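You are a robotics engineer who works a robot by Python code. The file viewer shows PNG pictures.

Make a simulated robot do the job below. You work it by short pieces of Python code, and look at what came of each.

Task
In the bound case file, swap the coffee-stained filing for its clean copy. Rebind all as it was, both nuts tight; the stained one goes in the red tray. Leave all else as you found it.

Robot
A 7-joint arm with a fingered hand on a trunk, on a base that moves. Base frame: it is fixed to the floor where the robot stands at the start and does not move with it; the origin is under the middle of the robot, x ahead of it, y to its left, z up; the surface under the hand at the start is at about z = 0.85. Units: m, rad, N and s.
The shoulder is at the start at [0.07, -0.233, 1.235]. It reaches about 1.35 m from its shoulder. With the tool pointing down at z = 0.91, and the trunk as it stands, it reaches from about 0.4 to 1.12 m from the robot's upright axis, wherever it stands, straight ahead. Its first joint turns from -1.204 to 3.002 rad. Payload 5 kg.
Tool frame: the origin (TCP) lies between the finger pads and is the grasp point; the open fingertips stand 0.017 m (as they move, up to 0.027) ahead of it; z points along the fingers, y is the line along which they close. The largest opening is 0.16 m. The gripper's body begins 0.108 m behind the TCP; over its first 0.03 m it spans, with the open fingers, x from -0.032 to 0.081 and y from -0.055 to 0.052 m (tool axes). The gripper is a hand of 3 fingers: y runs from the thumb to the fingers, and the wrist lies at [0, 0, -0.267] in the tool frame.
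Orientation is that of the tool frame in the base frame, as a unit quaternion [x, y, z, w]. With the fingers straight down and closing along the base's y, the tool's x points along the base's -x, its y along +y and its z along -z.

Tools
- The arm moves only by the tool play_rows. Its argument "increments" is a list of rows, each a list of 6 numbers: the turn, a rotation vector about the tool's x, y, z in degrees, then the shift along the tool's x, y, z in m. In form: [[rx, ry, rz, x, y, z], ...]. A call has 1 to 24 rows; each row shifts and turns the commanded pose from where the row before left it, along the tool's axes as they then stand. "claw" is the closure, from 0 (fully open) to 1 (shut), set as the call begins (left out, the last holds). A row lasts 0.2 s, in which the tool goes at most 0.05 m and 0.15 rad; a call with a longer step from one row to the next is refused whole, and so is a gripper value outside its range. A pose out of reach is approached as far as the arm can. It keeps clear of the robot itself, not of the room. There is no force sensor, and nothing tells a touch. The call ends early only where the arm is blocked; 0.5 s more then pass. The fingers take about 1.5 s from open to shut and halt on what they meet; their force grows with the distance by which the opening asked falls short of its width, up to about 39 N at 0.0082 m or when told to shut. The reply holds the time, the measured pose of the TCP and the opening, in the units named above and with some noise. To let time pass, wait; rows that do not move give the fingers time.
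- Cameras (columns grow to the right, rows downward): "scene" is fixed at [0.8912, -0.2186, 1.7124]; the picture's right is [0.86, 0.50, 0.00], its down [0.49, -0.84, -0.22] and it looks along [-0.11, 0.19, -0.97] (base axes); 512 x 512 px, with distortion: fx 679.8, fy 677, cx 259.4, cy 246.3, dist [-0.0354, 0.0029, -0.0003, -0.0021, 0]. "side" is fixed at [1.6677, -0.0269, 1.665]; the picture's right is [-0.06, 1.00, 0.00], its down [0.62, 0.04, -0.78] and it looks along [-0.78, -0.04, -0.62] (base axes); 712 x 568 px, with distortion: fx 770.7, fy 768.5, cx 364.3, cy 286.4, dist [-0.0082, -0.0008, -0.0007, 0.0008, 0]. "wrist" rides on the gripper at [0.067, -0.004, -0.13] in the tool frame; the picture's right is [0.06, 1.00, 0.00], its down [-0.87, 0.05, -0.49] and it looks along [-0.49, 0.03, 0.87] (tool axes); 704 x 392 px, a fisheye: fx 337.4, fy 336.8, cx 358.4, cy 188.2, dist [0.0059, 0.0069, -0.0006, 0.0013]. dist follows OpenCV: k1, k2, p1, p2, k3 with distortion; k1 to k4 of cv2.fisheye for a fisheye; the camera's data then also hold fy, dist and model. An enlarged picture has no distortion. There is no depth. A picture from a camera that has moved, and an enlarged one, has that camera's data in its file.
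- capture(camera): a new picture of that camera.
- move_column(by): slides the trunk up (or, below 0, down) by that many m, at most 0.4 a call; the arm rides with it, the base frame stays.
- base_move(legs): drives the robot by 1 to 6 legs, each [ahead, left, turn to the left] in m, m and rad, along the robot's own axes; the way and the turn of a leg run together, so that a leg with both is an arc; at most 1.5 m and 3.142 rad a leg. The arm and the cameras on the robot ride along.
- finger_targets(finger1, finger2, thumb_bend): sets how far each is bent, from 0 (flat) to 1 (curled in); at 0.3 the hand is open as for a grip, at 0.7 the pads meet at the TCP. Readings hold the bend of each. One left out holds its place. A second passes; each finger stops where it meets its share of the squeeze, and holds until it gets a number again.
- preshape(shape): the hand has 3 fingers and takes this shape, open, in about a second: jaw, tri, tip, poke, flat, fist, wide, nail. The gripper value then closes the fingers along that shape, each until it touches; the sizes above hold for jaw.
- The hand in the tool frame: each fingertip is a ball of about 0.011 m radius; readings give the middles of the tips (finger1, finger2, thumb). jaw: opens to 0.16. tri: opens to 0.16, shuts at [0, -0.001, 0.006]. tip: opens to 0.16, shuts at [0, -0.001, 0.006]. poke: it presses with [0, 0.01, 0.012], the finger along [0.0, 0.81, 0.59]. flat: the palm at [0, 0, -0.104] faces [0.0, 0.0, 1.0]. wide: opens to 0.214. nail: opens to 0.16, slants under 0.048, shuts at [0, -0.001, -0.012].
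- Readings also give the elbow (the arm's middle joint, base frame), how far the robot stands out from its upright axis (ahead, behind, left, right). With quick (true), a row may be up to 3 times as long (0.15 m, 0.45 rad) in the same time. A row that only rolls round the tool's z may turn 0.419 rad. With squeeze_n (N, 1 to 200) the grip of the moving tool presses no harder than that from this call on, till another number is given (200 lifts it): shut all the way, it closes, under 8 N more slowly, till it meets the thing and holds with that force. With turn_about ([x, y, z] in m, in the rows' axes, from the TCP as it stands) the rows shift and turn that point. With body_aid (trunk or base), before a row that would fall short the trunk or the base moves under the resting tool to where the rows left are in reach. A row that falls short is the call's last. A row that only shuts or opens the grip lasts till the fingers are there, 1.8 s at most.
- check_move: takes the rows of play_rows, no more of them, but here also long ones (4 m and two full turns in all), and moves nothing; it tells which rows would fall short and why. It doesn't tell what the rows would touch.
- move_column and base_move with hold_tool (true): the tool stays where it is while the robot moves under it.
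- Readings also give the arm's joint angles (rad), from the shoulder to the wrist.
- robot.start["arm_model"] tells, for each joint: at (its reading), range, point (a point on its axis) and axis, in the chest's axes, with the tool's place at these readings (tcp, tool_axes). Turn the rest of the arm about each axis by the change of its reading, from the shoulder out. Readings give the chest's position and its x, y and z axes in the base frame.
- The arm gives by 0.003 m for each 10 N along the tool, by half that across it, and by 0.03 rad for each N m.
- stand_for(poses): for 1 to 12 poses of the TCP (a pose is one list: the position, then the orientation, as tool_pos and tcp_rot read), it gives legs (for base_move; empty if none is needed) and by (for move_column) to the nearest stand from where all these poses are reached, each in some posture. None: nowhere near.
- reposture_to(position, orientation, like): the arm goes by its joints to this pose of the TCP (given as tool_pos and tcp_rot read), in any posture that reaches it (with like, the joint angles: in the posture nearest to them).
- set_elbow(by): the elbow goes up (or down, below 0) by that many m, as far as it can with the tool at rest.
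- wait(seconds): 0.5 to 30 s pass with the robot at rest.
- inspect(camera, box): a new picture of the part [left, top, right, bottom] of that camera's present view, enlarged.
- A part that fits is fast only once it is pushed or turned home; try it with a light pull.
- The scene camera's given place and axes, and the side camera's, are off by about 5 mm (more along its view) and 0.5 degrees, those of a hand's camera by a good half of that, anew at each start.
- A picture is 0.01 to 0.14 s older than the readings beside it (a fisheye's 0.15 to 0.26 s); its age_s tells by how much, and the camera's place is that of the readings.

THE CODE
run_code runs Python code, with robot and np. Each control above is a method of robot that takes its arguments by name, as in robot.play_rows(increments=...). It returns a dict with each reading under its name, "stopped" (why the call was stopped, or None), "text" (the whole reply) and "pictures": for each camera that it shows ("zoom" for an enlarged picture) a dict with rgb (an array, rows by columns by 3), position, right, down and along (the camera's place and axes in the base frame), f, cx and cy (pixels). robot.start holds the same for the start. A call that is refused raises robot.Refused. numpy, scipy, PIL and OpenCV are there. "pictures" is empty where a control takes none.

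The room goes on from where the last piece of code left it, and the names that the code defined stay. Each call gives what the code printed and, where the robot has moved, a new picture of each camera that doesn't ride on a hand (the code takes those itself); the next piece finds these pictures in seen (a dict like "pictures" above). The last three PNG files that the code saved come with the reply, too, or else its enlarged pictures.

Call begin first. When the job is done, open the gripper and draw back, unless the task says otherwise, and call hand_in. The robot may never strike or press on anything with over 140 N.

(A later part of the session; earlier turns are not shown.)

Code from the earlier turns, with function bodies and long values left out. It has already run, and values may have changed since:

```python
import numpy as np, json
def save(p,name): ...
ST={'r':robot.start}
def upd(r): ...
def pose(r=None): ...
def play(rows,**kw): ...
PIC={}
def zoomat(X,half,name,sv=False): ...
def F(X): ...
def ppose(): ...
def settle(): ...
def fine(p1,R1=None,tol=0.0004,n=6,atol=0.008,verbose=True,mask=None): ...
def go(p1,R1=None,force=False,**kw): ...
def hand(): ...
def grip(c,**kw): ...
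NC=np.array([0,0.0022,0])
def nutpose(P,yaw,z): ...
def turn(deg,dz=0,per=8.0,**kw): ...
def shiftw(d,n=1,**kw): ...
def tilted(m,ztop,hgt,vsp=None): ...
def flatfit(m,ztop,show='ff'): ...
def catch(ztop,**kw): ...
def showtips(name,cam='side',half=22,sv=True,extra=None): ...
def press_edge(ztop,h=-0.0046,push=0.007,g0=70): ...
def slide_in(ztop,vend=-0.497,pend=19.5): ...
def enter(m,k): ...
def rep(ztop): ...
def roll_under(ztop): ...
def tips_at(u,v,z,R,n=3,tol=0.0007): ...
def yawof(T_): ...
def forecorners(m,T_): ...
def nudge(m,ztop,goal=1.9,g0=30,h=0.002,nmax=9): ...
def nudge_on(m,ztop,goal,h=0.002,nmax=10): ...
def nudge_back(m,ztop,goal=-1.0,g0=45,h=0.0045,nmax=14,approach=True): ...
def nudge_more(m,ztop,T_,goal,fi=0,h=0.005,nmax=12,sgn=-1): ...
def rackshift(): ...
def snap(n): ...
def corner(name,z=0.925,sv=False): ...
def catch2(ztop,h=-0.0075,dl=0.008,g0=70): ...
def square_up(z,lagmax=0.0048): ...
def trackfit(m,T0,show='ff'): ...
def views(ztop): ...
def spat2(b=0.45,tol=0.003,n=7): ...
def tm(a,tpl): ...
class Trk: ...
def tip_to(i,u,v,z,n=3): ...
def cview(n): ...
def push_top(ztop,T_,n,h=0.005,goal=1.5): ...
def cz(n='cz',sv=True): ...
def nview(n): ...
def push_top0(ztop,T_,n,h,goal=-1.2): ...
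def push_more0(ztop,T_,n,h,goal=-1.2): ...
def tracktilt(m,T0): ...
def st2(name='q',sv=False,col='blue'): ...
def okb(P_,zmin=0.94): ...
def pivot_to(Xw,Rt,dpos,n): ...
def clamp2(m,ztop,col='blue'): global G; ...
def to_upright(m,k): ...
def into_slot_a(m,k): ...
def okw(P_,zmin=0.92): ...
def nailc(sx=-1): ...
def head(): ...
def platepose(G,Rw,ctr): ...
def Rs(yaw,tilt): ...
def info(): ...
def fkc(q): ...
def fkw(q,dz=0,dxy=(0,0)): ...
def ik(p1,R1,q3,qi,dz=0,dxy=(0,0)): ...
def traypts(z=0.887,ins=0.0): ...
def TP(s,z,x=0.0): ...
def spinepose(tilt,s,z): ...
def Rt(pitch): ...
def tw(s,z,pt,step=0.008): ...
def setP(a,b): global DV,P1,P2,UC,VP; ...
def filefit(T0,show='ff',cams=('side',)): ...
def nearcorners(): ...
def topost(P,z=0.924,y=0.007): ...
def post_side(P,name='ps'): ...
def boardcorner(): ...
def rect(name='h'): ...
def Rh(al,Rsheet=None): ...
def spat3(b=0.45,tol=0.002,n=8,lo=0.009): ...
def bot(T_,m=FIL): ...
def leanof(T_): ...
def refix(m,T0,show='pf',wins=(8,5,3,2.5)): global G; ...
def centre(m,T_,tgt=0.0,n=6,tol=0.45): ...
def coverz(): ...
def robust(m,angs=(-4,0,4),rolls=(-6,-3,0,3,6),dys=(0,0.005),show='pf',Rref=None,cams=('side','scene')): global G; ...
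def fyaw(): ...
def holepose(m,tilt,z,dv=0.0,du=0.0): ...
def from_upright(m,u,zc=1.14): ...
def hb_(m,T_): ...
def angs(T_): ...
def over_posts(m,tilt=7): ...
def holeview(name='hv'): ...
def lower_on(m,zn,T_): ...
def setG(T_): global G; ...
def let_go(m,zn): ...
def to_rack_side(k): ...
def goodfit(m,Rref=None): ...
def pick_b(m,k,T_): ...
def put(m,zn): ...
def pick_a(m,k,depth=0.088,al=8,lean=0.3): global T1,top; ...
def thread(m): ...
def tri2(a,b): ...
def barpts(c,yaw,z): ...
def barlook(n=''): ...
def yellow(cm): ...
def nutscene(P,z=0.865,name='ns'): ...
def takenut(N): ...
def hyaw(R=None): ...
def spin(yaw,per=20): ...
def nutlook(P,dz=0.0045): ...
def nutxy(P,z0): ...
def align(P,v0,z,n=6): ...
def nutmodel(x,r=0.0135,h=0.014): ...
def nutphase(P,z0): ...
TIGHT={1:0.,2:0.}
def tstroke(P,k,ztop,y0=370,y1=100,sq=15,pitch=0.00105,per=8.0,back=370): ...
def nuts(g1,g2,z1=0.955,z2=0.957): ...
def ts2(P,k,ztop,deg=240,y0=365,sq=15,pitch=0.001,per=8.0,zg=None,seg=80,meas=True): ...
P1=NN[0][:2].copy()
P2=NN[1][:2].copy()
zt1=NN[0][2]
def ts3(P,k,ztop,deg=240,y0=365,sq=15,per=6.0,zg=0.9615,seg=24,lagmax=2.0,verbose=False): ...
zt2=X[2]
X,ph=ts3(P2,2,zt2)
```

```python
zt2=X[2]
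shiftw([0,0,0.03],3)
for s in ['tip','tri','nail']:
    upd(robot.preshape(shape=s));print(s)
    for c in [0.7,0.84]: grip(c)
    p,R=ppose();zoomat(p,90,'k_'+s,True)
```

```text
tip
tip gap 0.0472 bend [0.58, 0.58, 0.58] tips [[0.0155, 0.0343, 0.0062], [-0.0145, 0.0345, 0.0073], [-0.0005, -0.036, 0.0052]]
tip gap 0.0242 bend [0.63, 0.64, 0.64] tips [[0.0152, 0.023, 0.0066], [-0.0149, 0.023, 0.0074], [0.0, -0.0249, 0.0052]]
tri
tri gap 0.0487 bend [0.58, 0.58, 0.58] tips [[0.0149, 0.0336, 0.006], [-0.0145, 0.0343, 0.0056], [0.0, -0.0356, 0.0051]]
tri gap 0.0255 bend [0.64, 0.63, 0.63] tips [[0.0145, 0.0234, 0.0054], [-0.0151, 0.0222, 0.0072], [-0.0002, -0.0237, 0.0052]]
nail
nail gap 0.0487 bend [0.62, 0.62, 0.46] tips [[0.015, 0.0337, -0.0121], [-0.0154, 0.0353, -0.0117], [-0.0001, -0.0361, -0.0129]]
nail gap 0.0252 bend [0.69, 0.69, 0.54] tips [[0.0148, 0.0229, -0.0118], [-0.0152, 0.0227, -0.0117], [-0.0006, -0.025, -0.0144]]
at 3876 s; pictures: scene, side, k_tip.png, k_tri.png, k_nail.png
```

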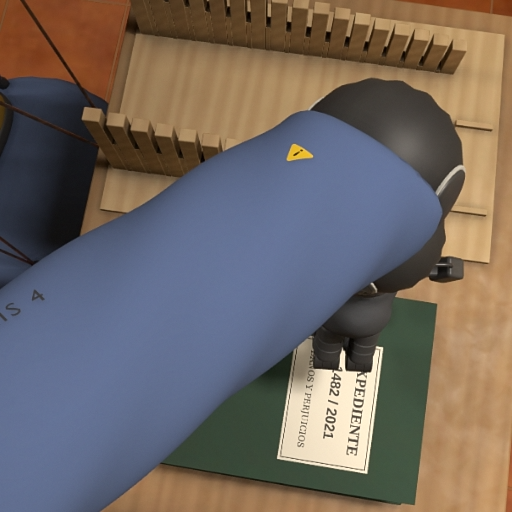

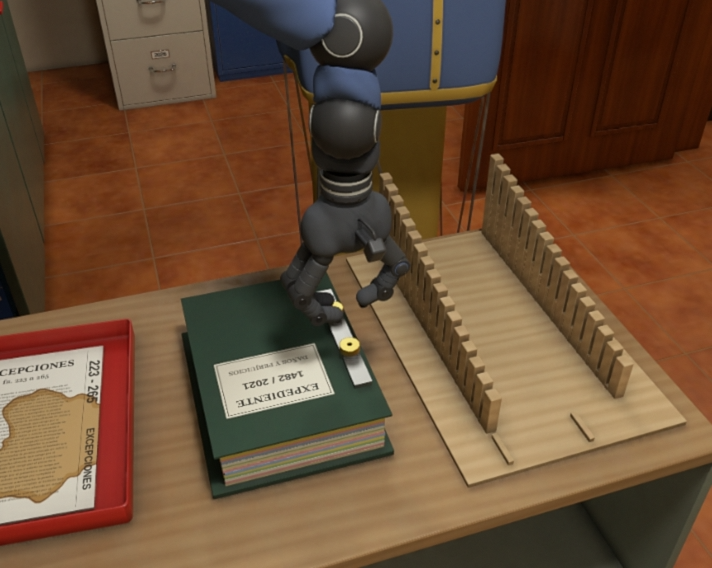

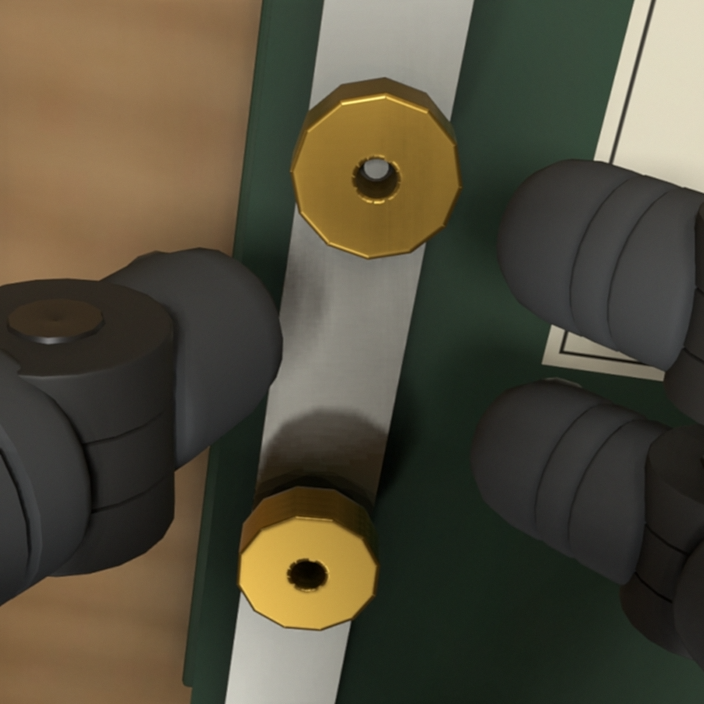

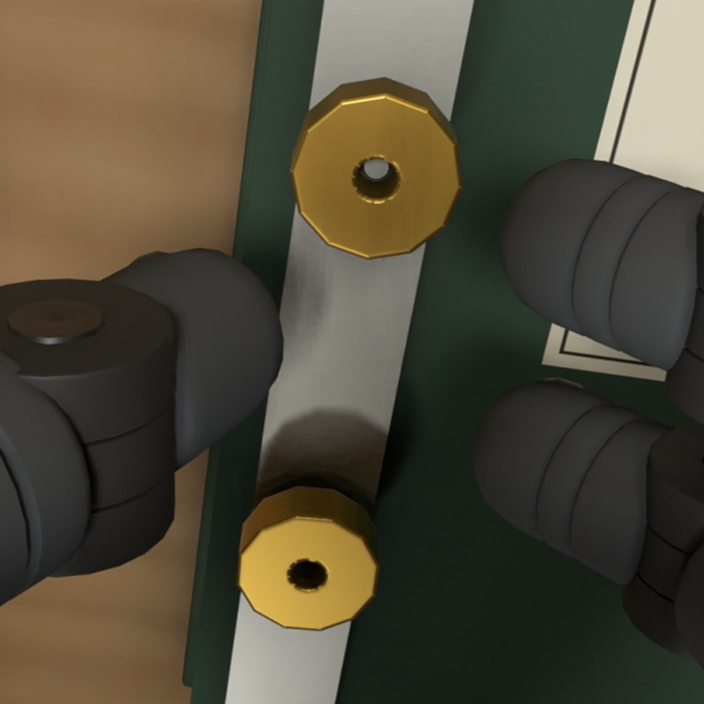

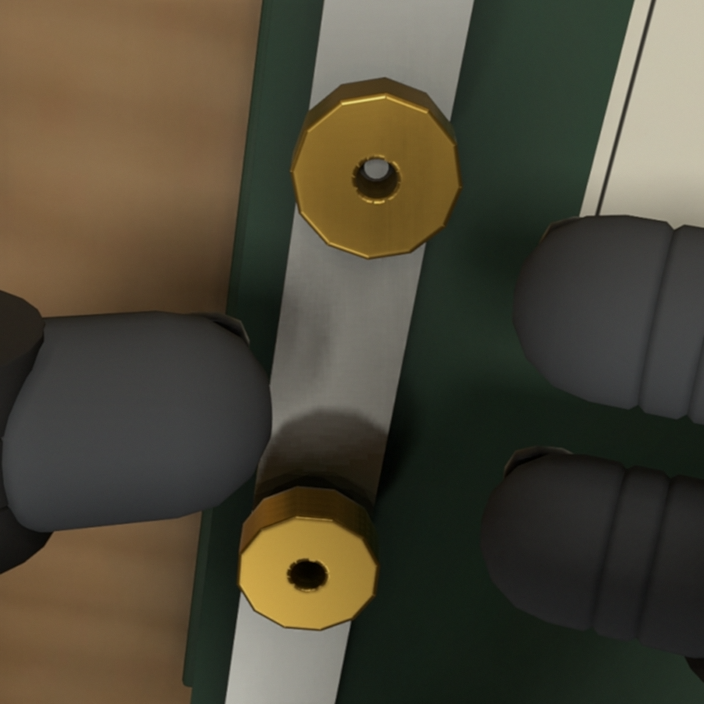

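```python
upd(robot.preshape(shape='jaw'));grip(0.70)
def ts4(P,k,ztop,deg=75,y0=255,sq=25,per=5.0,zg=0.9595,seg=15,lagmax=2.5,ym=180,pic=False):
    if abs(ST['yaw']-y0)>1:spin(y0,12);settle()
    go(*nutpose(P,y0,zg+0.012),verbose=False)
    p,R=nutpose(P,y0,zg);go(p,R,step=0.004,verbose=False);fine(p,R,tol=0.0005,n=5,verbose=False)
    ys=hyaw();z0=pose()[0][2];play([[0,0,0,0,0,0]],claw=1.0,squeeze_n=sq);settle();log=[];done=0;g0=ST['r']['finger_gap']
    if pic:p,R=ppose();zoomat(p+R@[0,0.002,0.008],60,'g1',True)
    while done<deg-0.01:
        d=min(seg,deg-done);r=turn(-d,dz=0,per=per);settle();done+=d
        p,R=ppose();ax=F(p+R@NC);dr=np.round((ax-[P[0],P[1],zg])*1e3,1);lag=(hyaw(R)-(ys-done)+180)%360-180
        log.append((done,round(float(lag),1),ST['r']['finger_gap'],dr.tolist()))
        if r.get('stopped') or np.hypot(*dr[:2])>4.0 or ST['r']['finger_gap']<0.011 or lag>lagmax:print('ABORT',r.get('stopped'),log[-1]);break
    if pic:p,R=ppose();zoomat(p+R@[0,0.002,0.008],60,'g2',True)
    ST['yaw']=y0-done;TIGHT[k]+=done
    print('turned',done,'z0',z0,'gap0',g0,'lag',[l[1] for l in log],'gap',[l[2] for l in log],'\n  d',[l[3] for l in log])
    play([[0,0,0,0,0,0]],claw=0.70);settle();b=ST['r']['bend']
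    if max(b)>0.62:print('finger stuck',b);return None,None
    shiftw([0,0,0.02],3);spin(ym,16);settle()
    return nutphase(P,ztop-0.0002)
X,ph=ts4(P2,2,zt2,pic=True);save(PIC['nz'],'nz.png')
```

```text
jaw gap 0.0474 bend [0.58, 0.58, 0.58] tips [[0.0144, 0.0342, 0.006], [-0.0154, 0.0337, 0.0061], [-0.0001, -0.0357, 0.0049]]
turned 75 z0 0.9596 gap0 0.0197 lag [-0.1, -0.3, -0.0, -0.0, 0.3] gap [0.0189, 0.0182, 0.0185, 0.0185, 0.0185] 
  d [[-0.0, 0.8, -2.9], [1.5, 1.9, -0.6], [2.0, 1.7, -0.8], [1.3, 0.1, -0.4], [1.4, -0.1, -0.3]]
nut top [ 0.8123 -0.4192  0.9548] [41.4 64.1]
   phase 17.6 amp 0.18 mm r 13.1
at 3903 s; pictures: scene, side, g1.png, g2.png, nz.png
```

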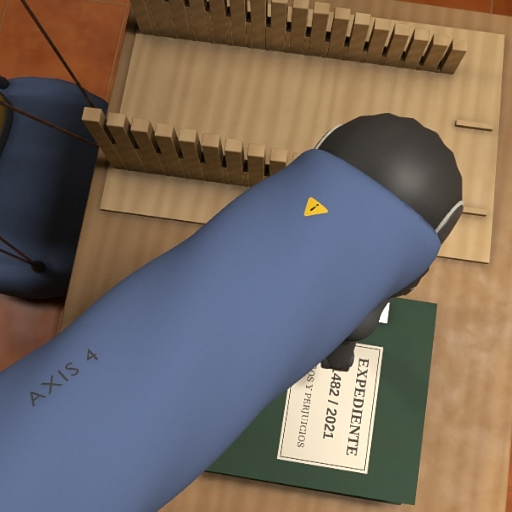

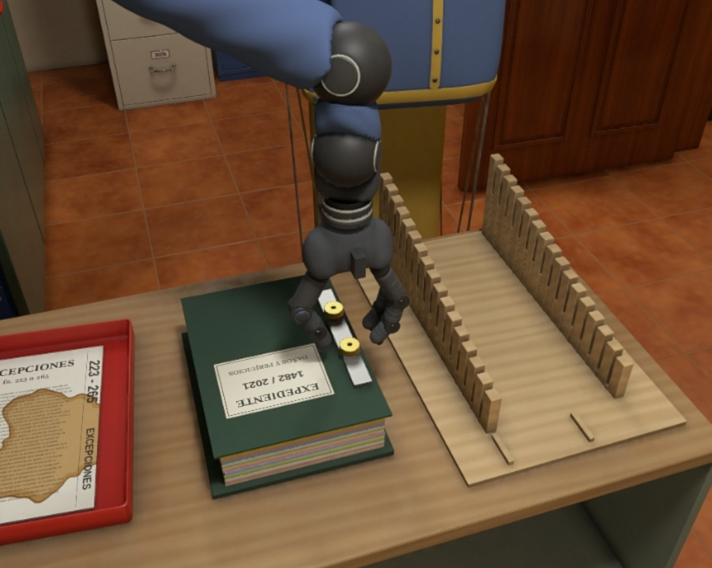

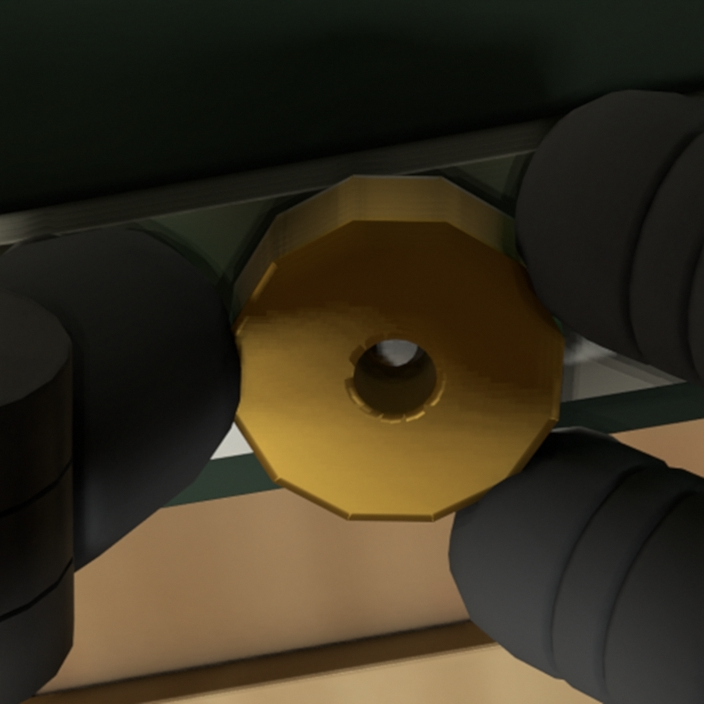

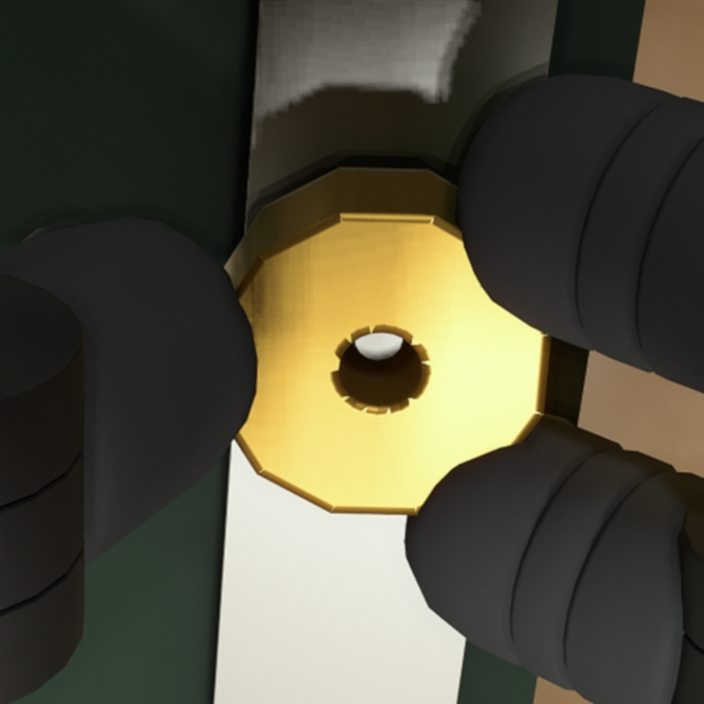

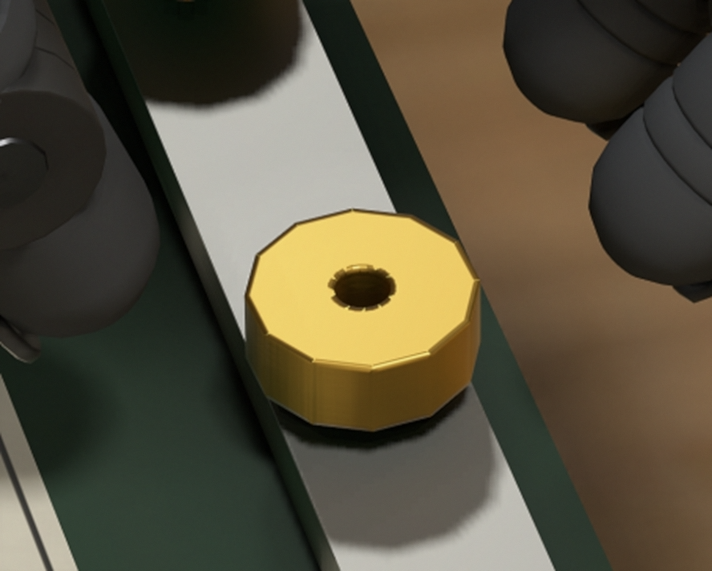

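```python
for i in range(4):
    zt2=X[2];ph0=ph;t0=TIGHT[2]
    X,ph=ts4(P2,2,zt2,pic=True)
    if X is None:break
    slip=(ph-(ph0-(TIGHT[2]-t0)))%30;print('   slip mod 30',round(slip,1),'dz',round((X[2]-zt2)*1e3,2))
    if 3.5<slip<27 or abs(X[1]-P2[1])>0.001 or TIGHT[2]-t0<74:break
save(PIC['nz'],'nz.png')
```

```text
turned 75 z0 0.9596 gap0 0.02 lag [0.1, 0.5, 1.0, 0.3, 0.3] gap [0.019, 0.0152, 0.0142, 0.0176, 0.0195] 
  d [[-1.4, -0.6, 1.6], [-1.5, 0.5, 5.2], [-1.9, -0.4, 6.3], [-2.3, 0.0, 6.4], [-2.2, 1.3, 5.0]]
nut top [ 0.8123 -0.4192  0.9547] [41.3 64.2]
   phase 5.0 amp 0.17 mm r 13.0
   slip mod 30 2.4 dz -0.11
ABORT None (45, 0.7, 0.0165, [-3.8, -3.3, 0.7])
turned 45 z0 0.9605 gap0 0.0168 lag [0.4, 0.5, 0.7] gap [0.0157, 0.0159, 0.0165] 
  d [[-0.4, -2.8, 0.2], [-1.0, -2.3, 0.5], [-3.8, -3.3, 0.7]]
nut top [ 0.8123 -0.4192  0.9546] [41.2 64.3]
   phase 4.9 amp 0.17 mm r 13.0
   slip mod 30 14.9 dz -0.05
at 3950 s; pictures: scene, side, g1.png, g2.png, nz.png
```

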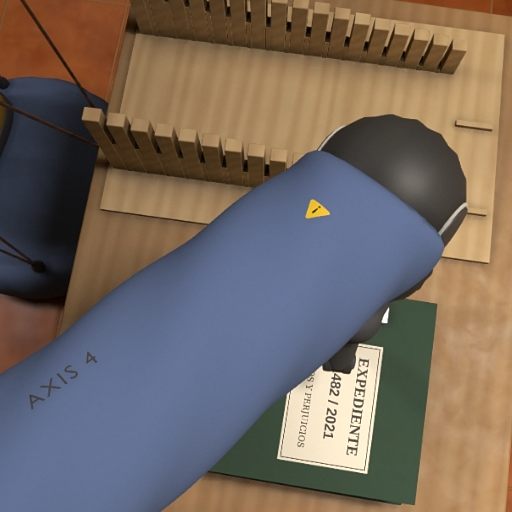

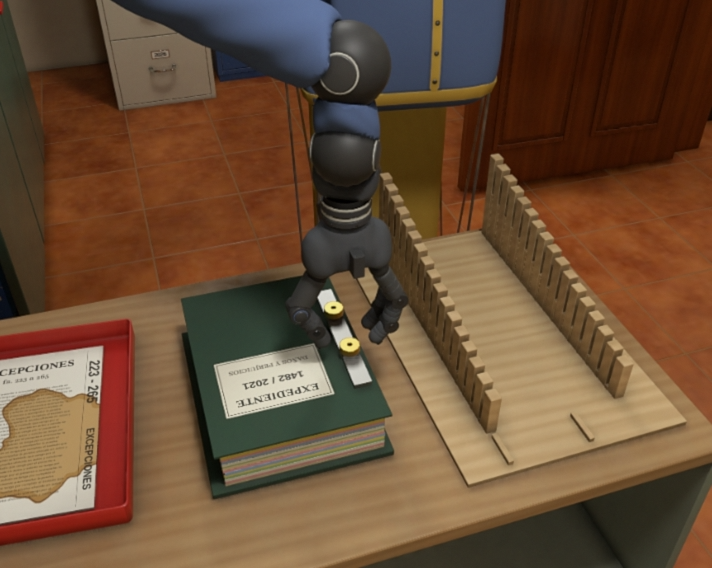

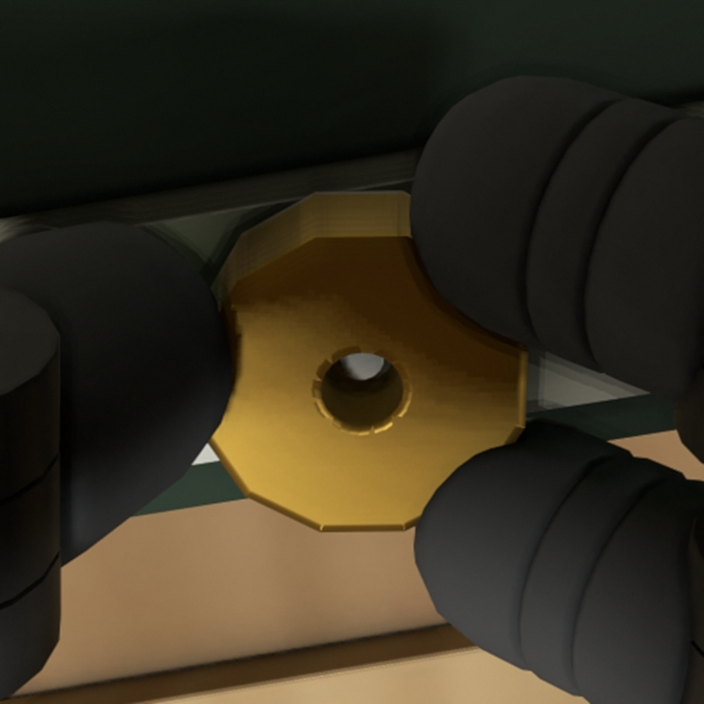

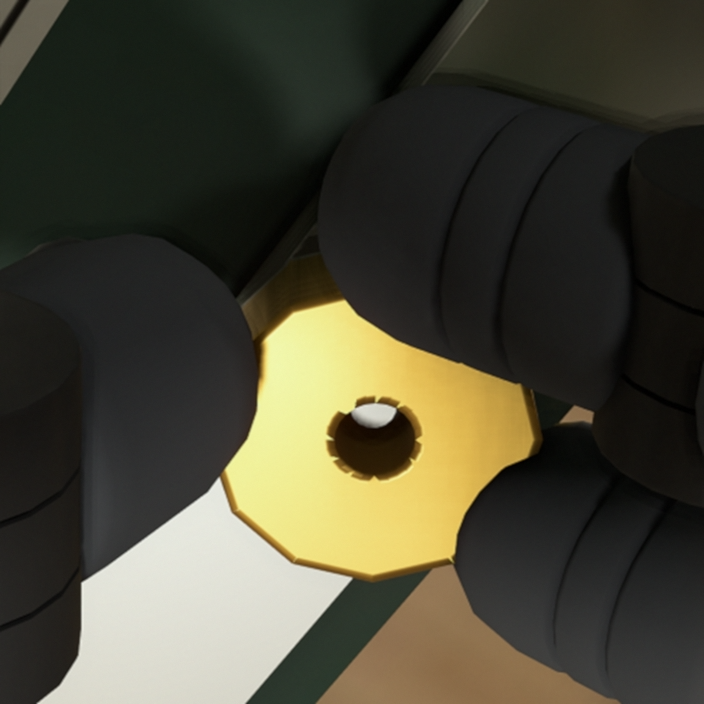

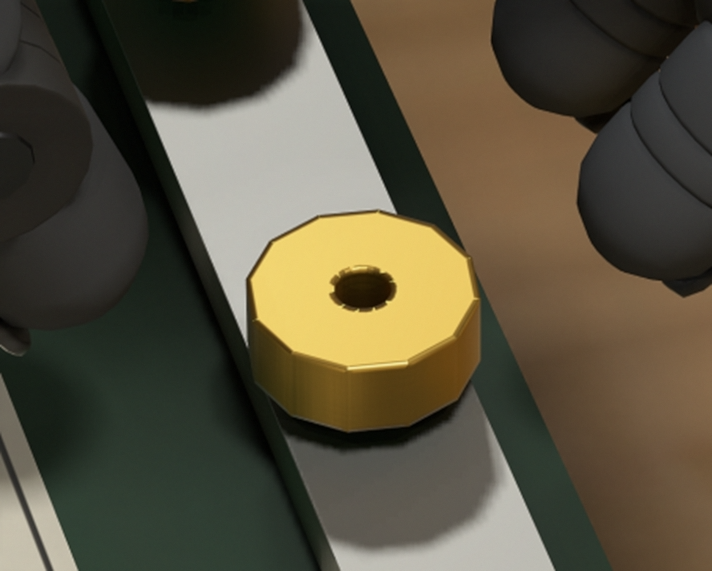

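```python
zt2=X[2]
def ts5(P,k,ztop,deg=20,y0=191,sq=30,zg=0.9568,seg=5,lagmax=2.0,tag='g'):
    if abs(ST['yaw']-y0)>0.5:spin(y0,12);settle()
    go(*nutpose(P,y0,zg+0.012),verbose=False)
    p,R=nutpose(P,y0,zg);go(p,R,step=0.004,verbose=False);fine(p,R,tol=0.0005,n=5,verbose=False)
    ys=hyaw();z0=pose()[0][2];play([[0,0,0,0,0,0]],claw=1.0,squeeze_n=sq);settle();log=[];done=0;g0=ST['r']['finger_gap'];hand();print(F(pose()[0]))
    p,R=ppose();zoomat(p+R@[0,0.002,0.008],60,tag+'1',True)
    while done<deg-0.01:
        d=min(seg,deg-done);r=turn(-d,dz=0,per=2.5);settle();done+=d
        p,R=ppose();ax=F(p+R@NC);dr=np.round((ax-[P[0],P[1],zg])*1e3,1);lag=(hyaw(R)-(ys-done)+180)%360-180
        log.append((done,round(float(lag),1),ST['r']['finger_gap'],dr.tolist()));ft=ST['r']['fingertips']
        if r.get('stopped') or np.hypot(*dr[:2])>4.0 or ft[0][1]<0.009 or lag>lagmax:print('ABORT',r.get('stopped'),log[-1]);break
    hand();p,R=ppose();zoomat(p+R@[0,0.002,0.008],60,tag+'2',True)
    ST['yaw']=y0-done;TIGHT[k]+=done
    print('turned',done,'z0',z0,'gap0',g0,'lag',[l[1] for l in log],'gap',[l[2] for l in log],'\n  d',[l[3] for l in log])
    play([[0,0,0,0,0,0]],claw=0.70);settle();b=ST['r']['bend']
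    if max(b)>0.62:print('finger stuck',b);return None,None
    shiftw([0,0,0.02],3);spin(180,16);settle()
    return nutphase(P,ztop)
ph0=ph
X,ph=ts5(P2,2,zt2);print('nut turned',round((ph0-ph+3)%30-3,1));save(PIC['nz'],'nz.png')
```

```text
jaw gap 0.0188 bend [0.65, 0.66, 0.65] tips [[0.0149, 0.0191, 0.0065], [-0.0154, 0.0186, 0.0067], [-0.0002, -0.0194, 0.0043]]
[ 0.8135 -0.4227  0.9568]
jaw gap 0.0167 bend [0.68, 0.68, 0.66] tips [[0.0152, 0.0151, 0.0057], [-0.0155, 0.0161, 0.0054], [-0.0001, -0.0164, 0.0033]]
turned 20 z0 0.9566 gap0 0.0188 lag [-0.4, -0.3, -0.0, 0.2] gap [0.0166, 0.0156, 0.0166, 0.0167] 
  d [[1.1, -1.5, 0.0], [1.1, -1.6, 0.1], [0.8, -1.4, -0.2], [0.3, -0.7, -0.3]]
nut top [ 0.8123 -0.4192  0.9546] [41.1 64.2]
   phase 4.8 amp 0.17 mm r 13.0
nut turned 0.1
at 3970 s; pictures: scene, side, g1.png, g2.png, nz.png
```

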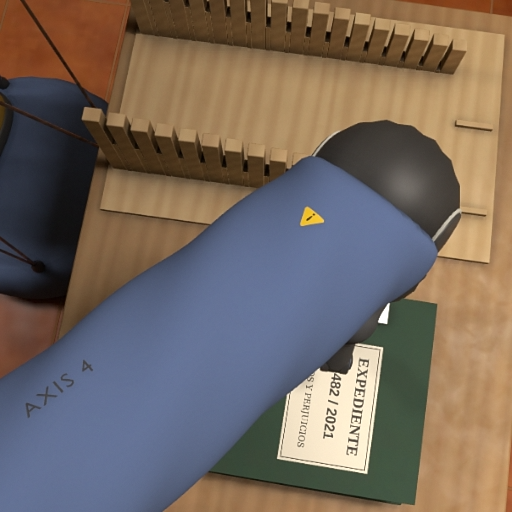

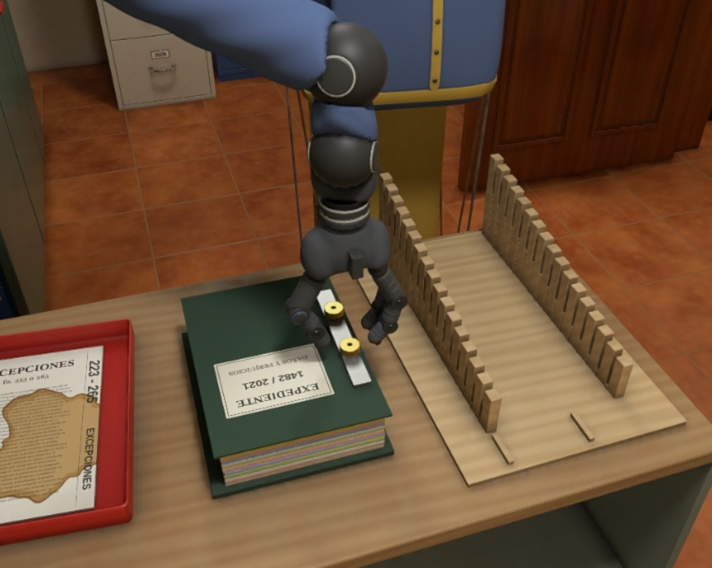

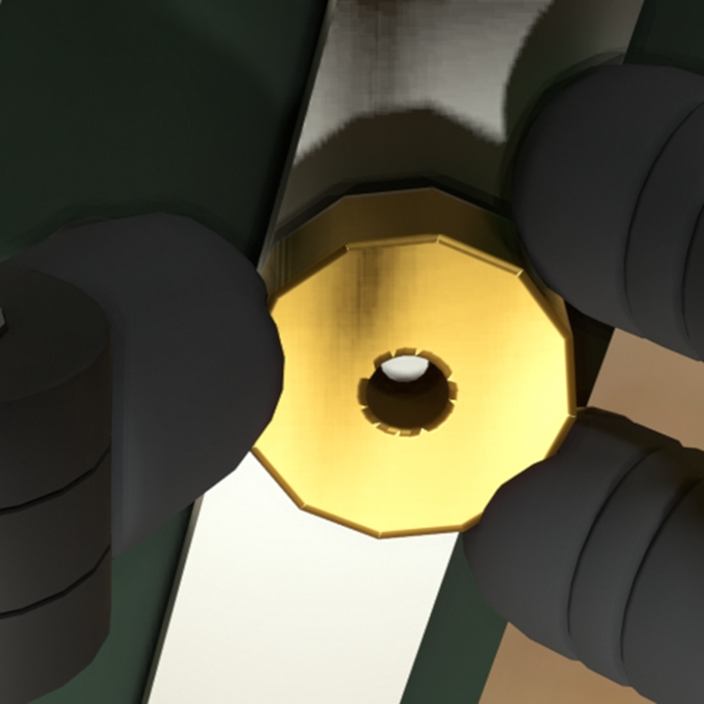

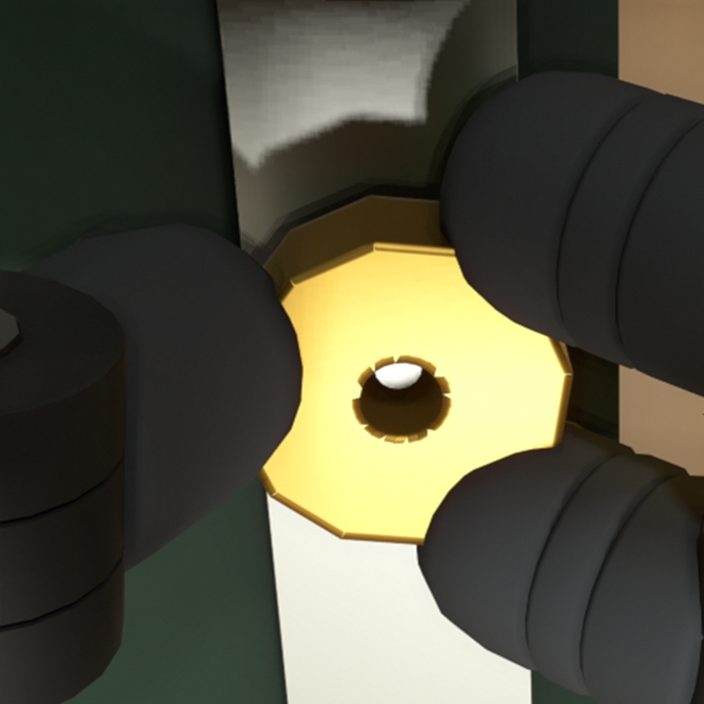

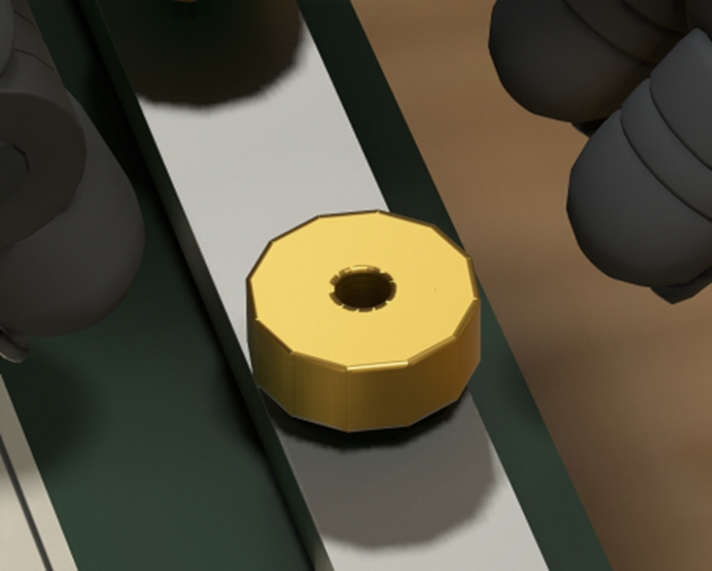

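```python
ph2=ph
go(*nutpose(P2,180,0.985),verbose=False);go(*nutpose(P1,180,0.985),step=0.02,verbose=False);ST['yaw']=180
X,ph=nutphase(P1,zt1);zt1=X[2]
ph0=ph;t0=TIGHT[1]
X,ph=ts4(P1,1,zt1,pic=True,zg=0.9590,sq=20)
print('slip mod 30',round((ph-(ph0-(TIGHT[1]-t0)))%30,1),'dz',round((X[2]-zt1)*1e3,2));save(PIC['nz'],'nz.png')
```

```text
nut top [ 0.7325 -0.418   0.955 ] [35.9 62.3]
   phase 17.4 amp 0.18 mm r 13.0
turned 75 z0 0.9589 gap0 0.0219 lag [0.2, 0.3, 0.6, 0.2, 0.7] gap [0.0154, 0.0129, 0.0118, 0.0117, 0.0116] 
  d [[-0.0, -0.5, -0.2], [-0.7, -0.9, -1.4], [-0.4, -1.2, -2.1], [-1.6, 0.3, -1.5], [-1.8, 0.9, -2.8]]
nut top [ 0.7325 -0.4179  0.9548] [36.7 61. ]
   phase 11.7 amp 0.17 mm r 13.0
slip mod 30 9.4 dz -0.18
at 3996 s; pictures: scene, side, g1.png, g2.png, nz.png
```

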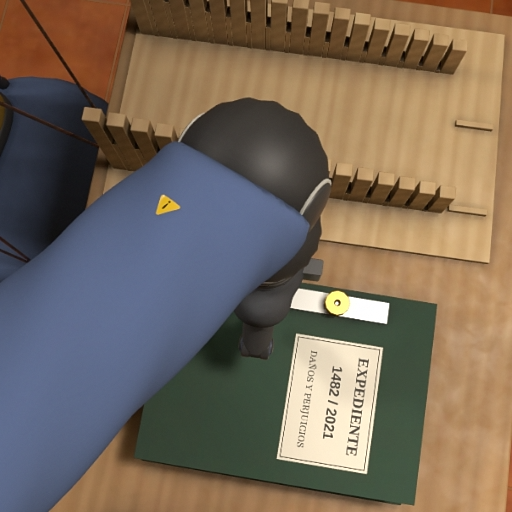

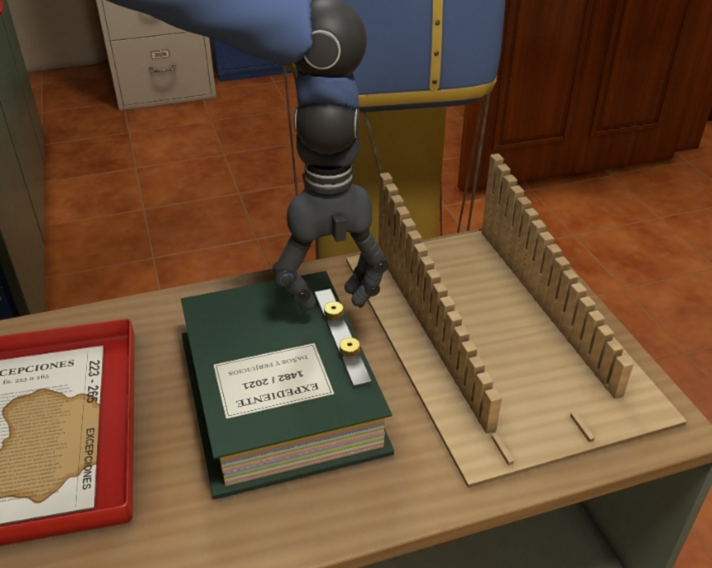

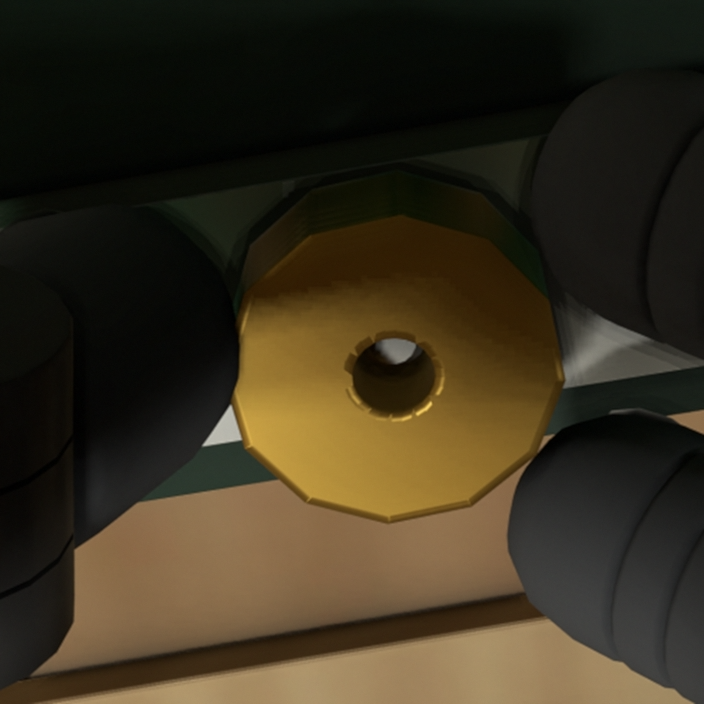

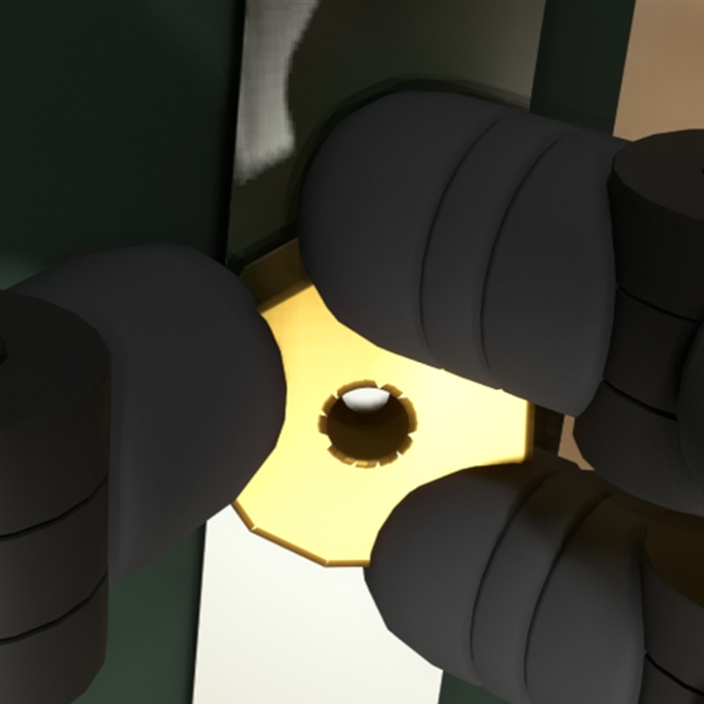

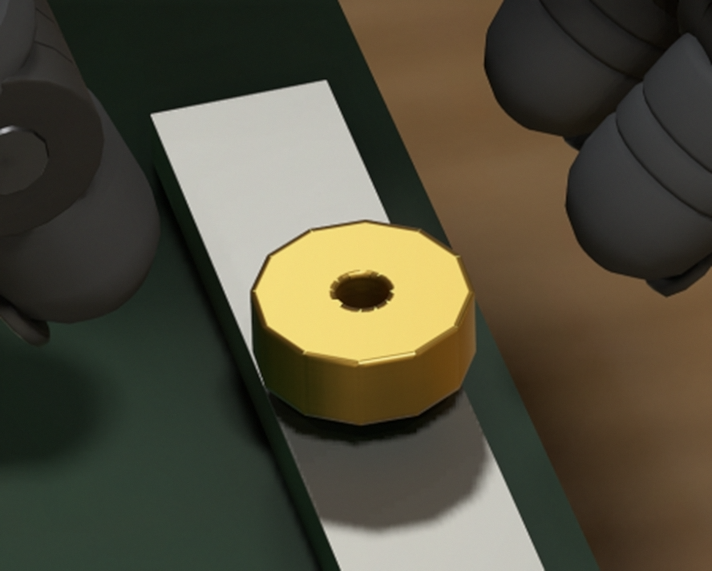

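```python
for i in range(6):
    ph0=ph;zt1=X[2]
    X,ph=ts5(P1,1,zt1,sq=30)
    if X is None:break
    t=(ph0-ph+3)%30-3;print('>>> nut turned',round(t,1),'z',X[2])
    if t<2 or abs(X[1]-P1[1])>0.001:break
save(PIC['nz'],'nz.png')
```

```text
jaw gap 0.02 bend [0.65, 0.66, 0.65] tips [[0.0144, 0.02, 0.0061], [-0.0152, 0.0181, 0.0057], [0.0002, -0.0198, 0.0038]]
[ 0.733  -0.4197  0.9564]
jaw gap 0.0192 bend [0.68, 0.66, 0.65] tips [[0.0146, 0.0161, 0.005], [-0.0147, 0.0195, 0.0061], [-0.0004, -0.0191, 0.0035]]
turned 20 z0 0.9567 gap0 0.02 lag [-0.4, -0.3, -0.1, 0.1] gap [0.0206, 0.0204, 0.0197, 0.0192] 
  d [[0.1, -0.4, 1.1], [-0.2, -0.5, 1.0], [-0.9, -0.6, -0.2], [-1.2, -0.1, 1.0]]
nut top [ 0.7325 -0.4179  0.9547] [36.9 60.7]
   phase 2.3 amp 0.17 mm r 13.0
>>> nut turned 9.4 z 0.9547489522684378
jaw gap 0.0168 bend [0.66, 0.67, 0.65] tips [[0.0149, 0.0194, 0.006], [-0.0147, 0.0166, 0.0061], [-0.0007, -0.0198, 0.004]]
[ 0.7336 -0.4197  0.9564]
jaw gap 0.0163 bend [0.7, 0.66, 0.66] tips [[0.0155, 0.0127, 0.0043], [-0.0153, 0.018, 0.0062], [-0.0006, -0.0181, 0.0043]]
turned 20 z0 0.9564 gap0 0.0168 lag [0.1, 0.2, 0.3, 0.5] gap [0.0174, 0.017, 0.0171, 0.0163] 
  d [[0.8, 0.2, -0.6], [0.7, 0.2, -0.7], [-0.3, 0.0, -1.1], [1.2, 1.1, 0.0]]
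nut top [ 0.7325 -0.4179  0.9547] [36.8 61. ]
   phase 15.2 amp 0.19 mm r 13.0
>>> nut turned 17.1 z 0.95470597930583
jaw gap 0.0181 bend [0.66, 0.67, 0.65] tips [[0.0149, 0.0191, 0.0066], [-0.0147, 0.0182, 0.0042], [0.0004, -0.0188, 0.004]]
[ 0.734  -0.4195  0.9554]
jaw gap 0.018 bend [0.68, 0.66, 0.65] tips [[0.0153, 0.0156, 0.0055], [-0.0144, 0.0191, 0.0059], [0.0004, -0.0188, 0.004]]
turned 20 z0 0.9558 gap0 0.0181 lag [-0.0, 0.3, 0.6, 1.1] gap [0.0176, 0.0173, 0.0174, 0.018] 
  d [[1.4, 0.6, -1.5], [1.4, 0.7, -1.6], [-0.3, 0.2, -0.1], [-0.4, -0.3, 0.7]]
nut top [ 0.7325 -0.4179  0.9547] [36.6 61. ]
   phase 9.9 amp 0.16 mm r 13.0
>>> nut turned 5.3 z 0.9547268528151325
jaw gap 0.0176 bend [0.65, 0.66, 0.66] tips [[0.0148, 0.0194, 0.0059], [-0.0156, 0.0181, 0.006], [-0.0003, -0.0186, 0.0034]]
[ 0.7328 -0.4203  0.9564]
jaw gap 0.0162 bend [0.68, 0.66, 0.66] tips [[0.015, 0.0159, 0.0064], [-0.0151, 0.0192, 0.0054], [0.0003, -0.0186, 0.0041]]
turned 20 z0 0.9567 gap0 0.0176 lag [0.0, 0.3, 0.9, 1.2] gap [0.0167, 0.0162, 0.0162, 0.0162] 
  d [[0.0, -0.0, -0.1], [0.3, -0.4, -0.1], [0.3, -0.4, -0.3], [-0.3, -0.1, -0.8]]
nut top [ 0.7325 -0.4179  0.9547] [36.6 60.8]
   phase 7.6 amp 0.17 mm r 13.0
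>>> nut turned 2.3 z 0.9547199188635384
jaw gap 0.0165 bend [0.65, 0.67, 0.66] tips [[0.0144, 0.0208, 0.0059], [-0.0159, 0.0172, 0.0051], [0.0005, -0.0186, 0.0043]]
[ 0.7348 -0.4211  0.9563]
jaw gap 0.0158 bend [0.67, 0.65, 0.66] tips [[0.015, 0.0167, 0.0048], [-0.0153, 0.0201, 0.0071], [0.0004, -0.0178, 0.0044]]
turned 20 z0 0.9563 gap0 0.0165 lag [-0.1, 0.4, 0.6, 1.1] gap [0.0164, 0.0162, 0.0159, 0.0158] 
  d [[2.3, -1.4, -0.6], [1.8, -1.3, -0.5], [1.7, -0.3, -0.1], [0.3, -1.0, -0.3]]
nut top [ 0.7325 -0.4179  0.9547] [36.6 61.1]
   phase 7.3 amp 0.17 mm r 13.0
>>> nut turned 0.4 z 0.9547369985734637
at 4100 s; pictures: scene, side, g1.png, g2.png, nz.png
```

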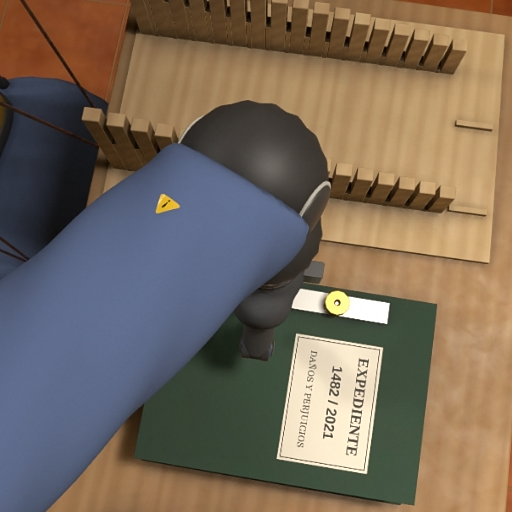

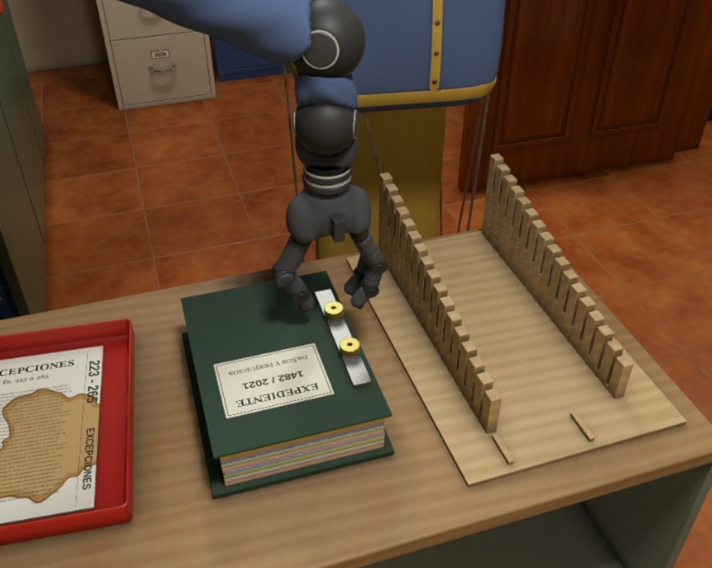

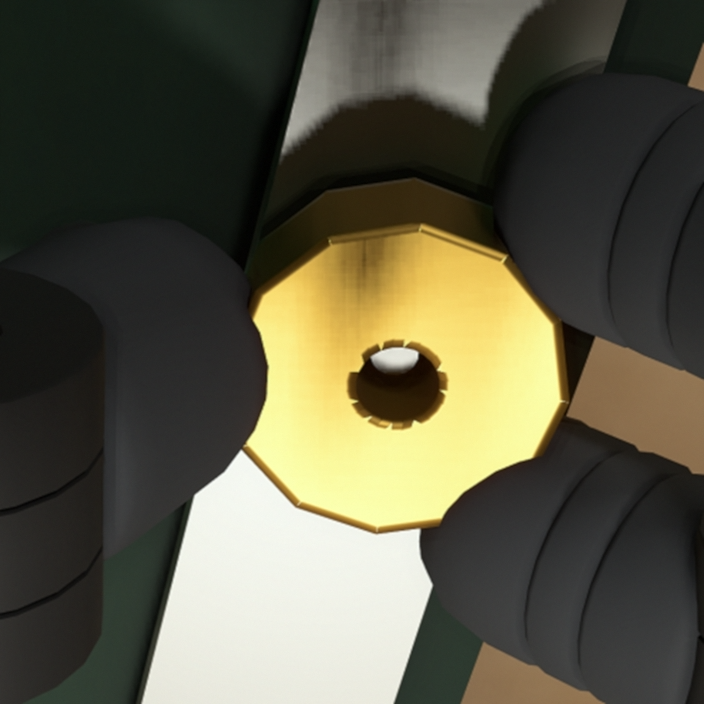

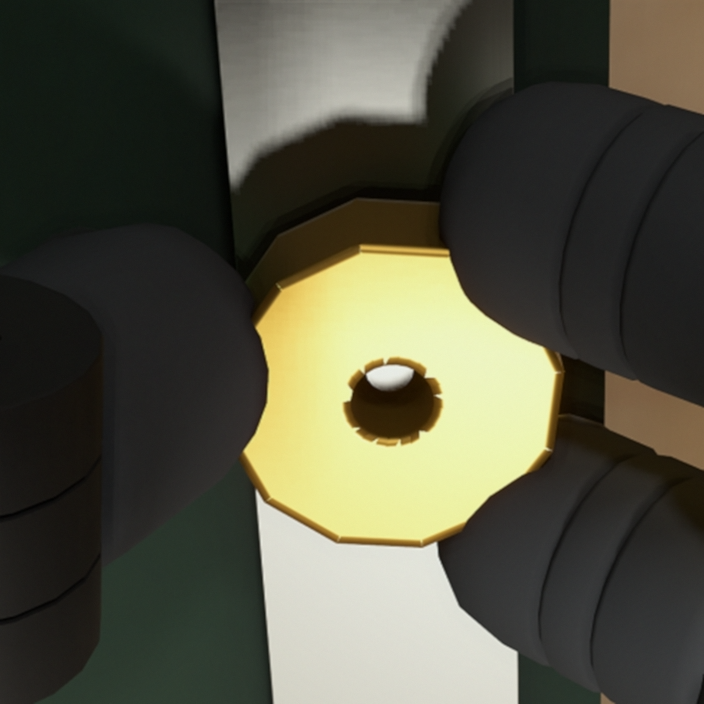

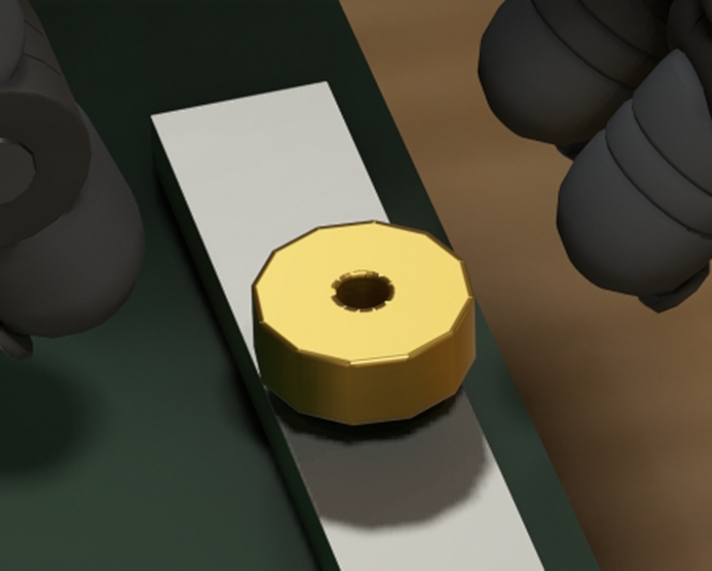

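```python
ph1=ph;zt1=X[2]
go(*nutpose(P1,180,0.985),verbose=False);go(*nutpose(P2,180,0.985),step=0.02,verbose=False);ST['yaw']=180
X,ph=nutphase(P2,zt2)
for i in range(4):
    ph0=ph;zt2=X[2]
    X,ph=ts5(P2,2,zt2,sq=36,deg=25,y0=193)
    if X is None:break
    t=(ph0-ph+3)%30-3;print('>>> nut turned',round(t,1),'z',X[2])
    if (t<1.5 and i>0) or abs(X[1]-P2[1])>0.001:break
save(PIC['nz'],'nz.png')
```

```text
nut top [ 0.8123 -0.4192  0.9547] [41.6 63.9]
   phase 4.9 amp 0.18 mm r 13.0
jaw gap 0.018 bend [0.65, 0.67, 0.65] tips [[0.0151, 0.0196, 0.0055], [-0.0143, 0.017, 0.0064], [0.0007, -0.0203, 0.0037]]
[ 0.8136 -0.4214  0.9572]
jaw gap 0.017 bend [0.69, 0.66, 0.66] tips [[0.0152, 0.0136, 0.0049], [-0.0149, 0.0193, 0.0069], [0.0001, -0.0188, 0.0043]]
turned 25 z0 0.9577 gap0 0.018 lag [-0.1, 0.5, 0.6, 0.8, 1.2] gap [0.0174, 0.017, 0.017, 0.0169, 0.017] 
  d [[1.1, -1.0, -0.1], [0.7, -0.9, -0.1], [0.2, -0.6, 0.2], [-0.7, 0.3, 0.9], [-0.6, -0.4, 0.4]]
nut top [ 0.8123 -0.4191  0.9547] [41.4 64.1]
   phase 4.8 amp 0.17 mm r 13.0
>>> nut turned 0.0 z 0.9546560914724704
jaw gap 0.0171 bend [0.65, 0.66, 0.66] tips [[0.0155, 0.0211, 0.0072], [-0.015, 0.0196, 0.0061], [-0.0002, -0.0189, 0.0054]]
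[ 0.8125 -0.4226  0.9566]
jaw gap 0.0171 bend [0.68, 0.65, 0.66] tips [[0.0147, 0.0163, 0.0053], [-0.0152, 0.0199, 0.0065], [0.0001, -0.0182, 0.0037]]
turned 25 z0 0.9569 gap0 0.0171 lag [-0.5, -0.1, 0.5, 1.0, 1.4] gap [0.0176, 0.0171, 0.0169, 0.0174, 0.0171] 
  d [[1.4, -0.5, -2.2], [1.8, -0.6, -2.5], [0.7, -2.7, -1.9], [-0.8, -1.1, -0.3], [-0.3, -1.5, -1.7]]
nut top [ 0.8123 -0.4191  0.9547] [41.4 63.9]
   phase 4.9 amp 0.17 mm r 13.0
>>> nut turned -0.1 z 0.9546659862832009
at 4149 s; pictures: scene, side, g1.png, g2.png, nz.png
```

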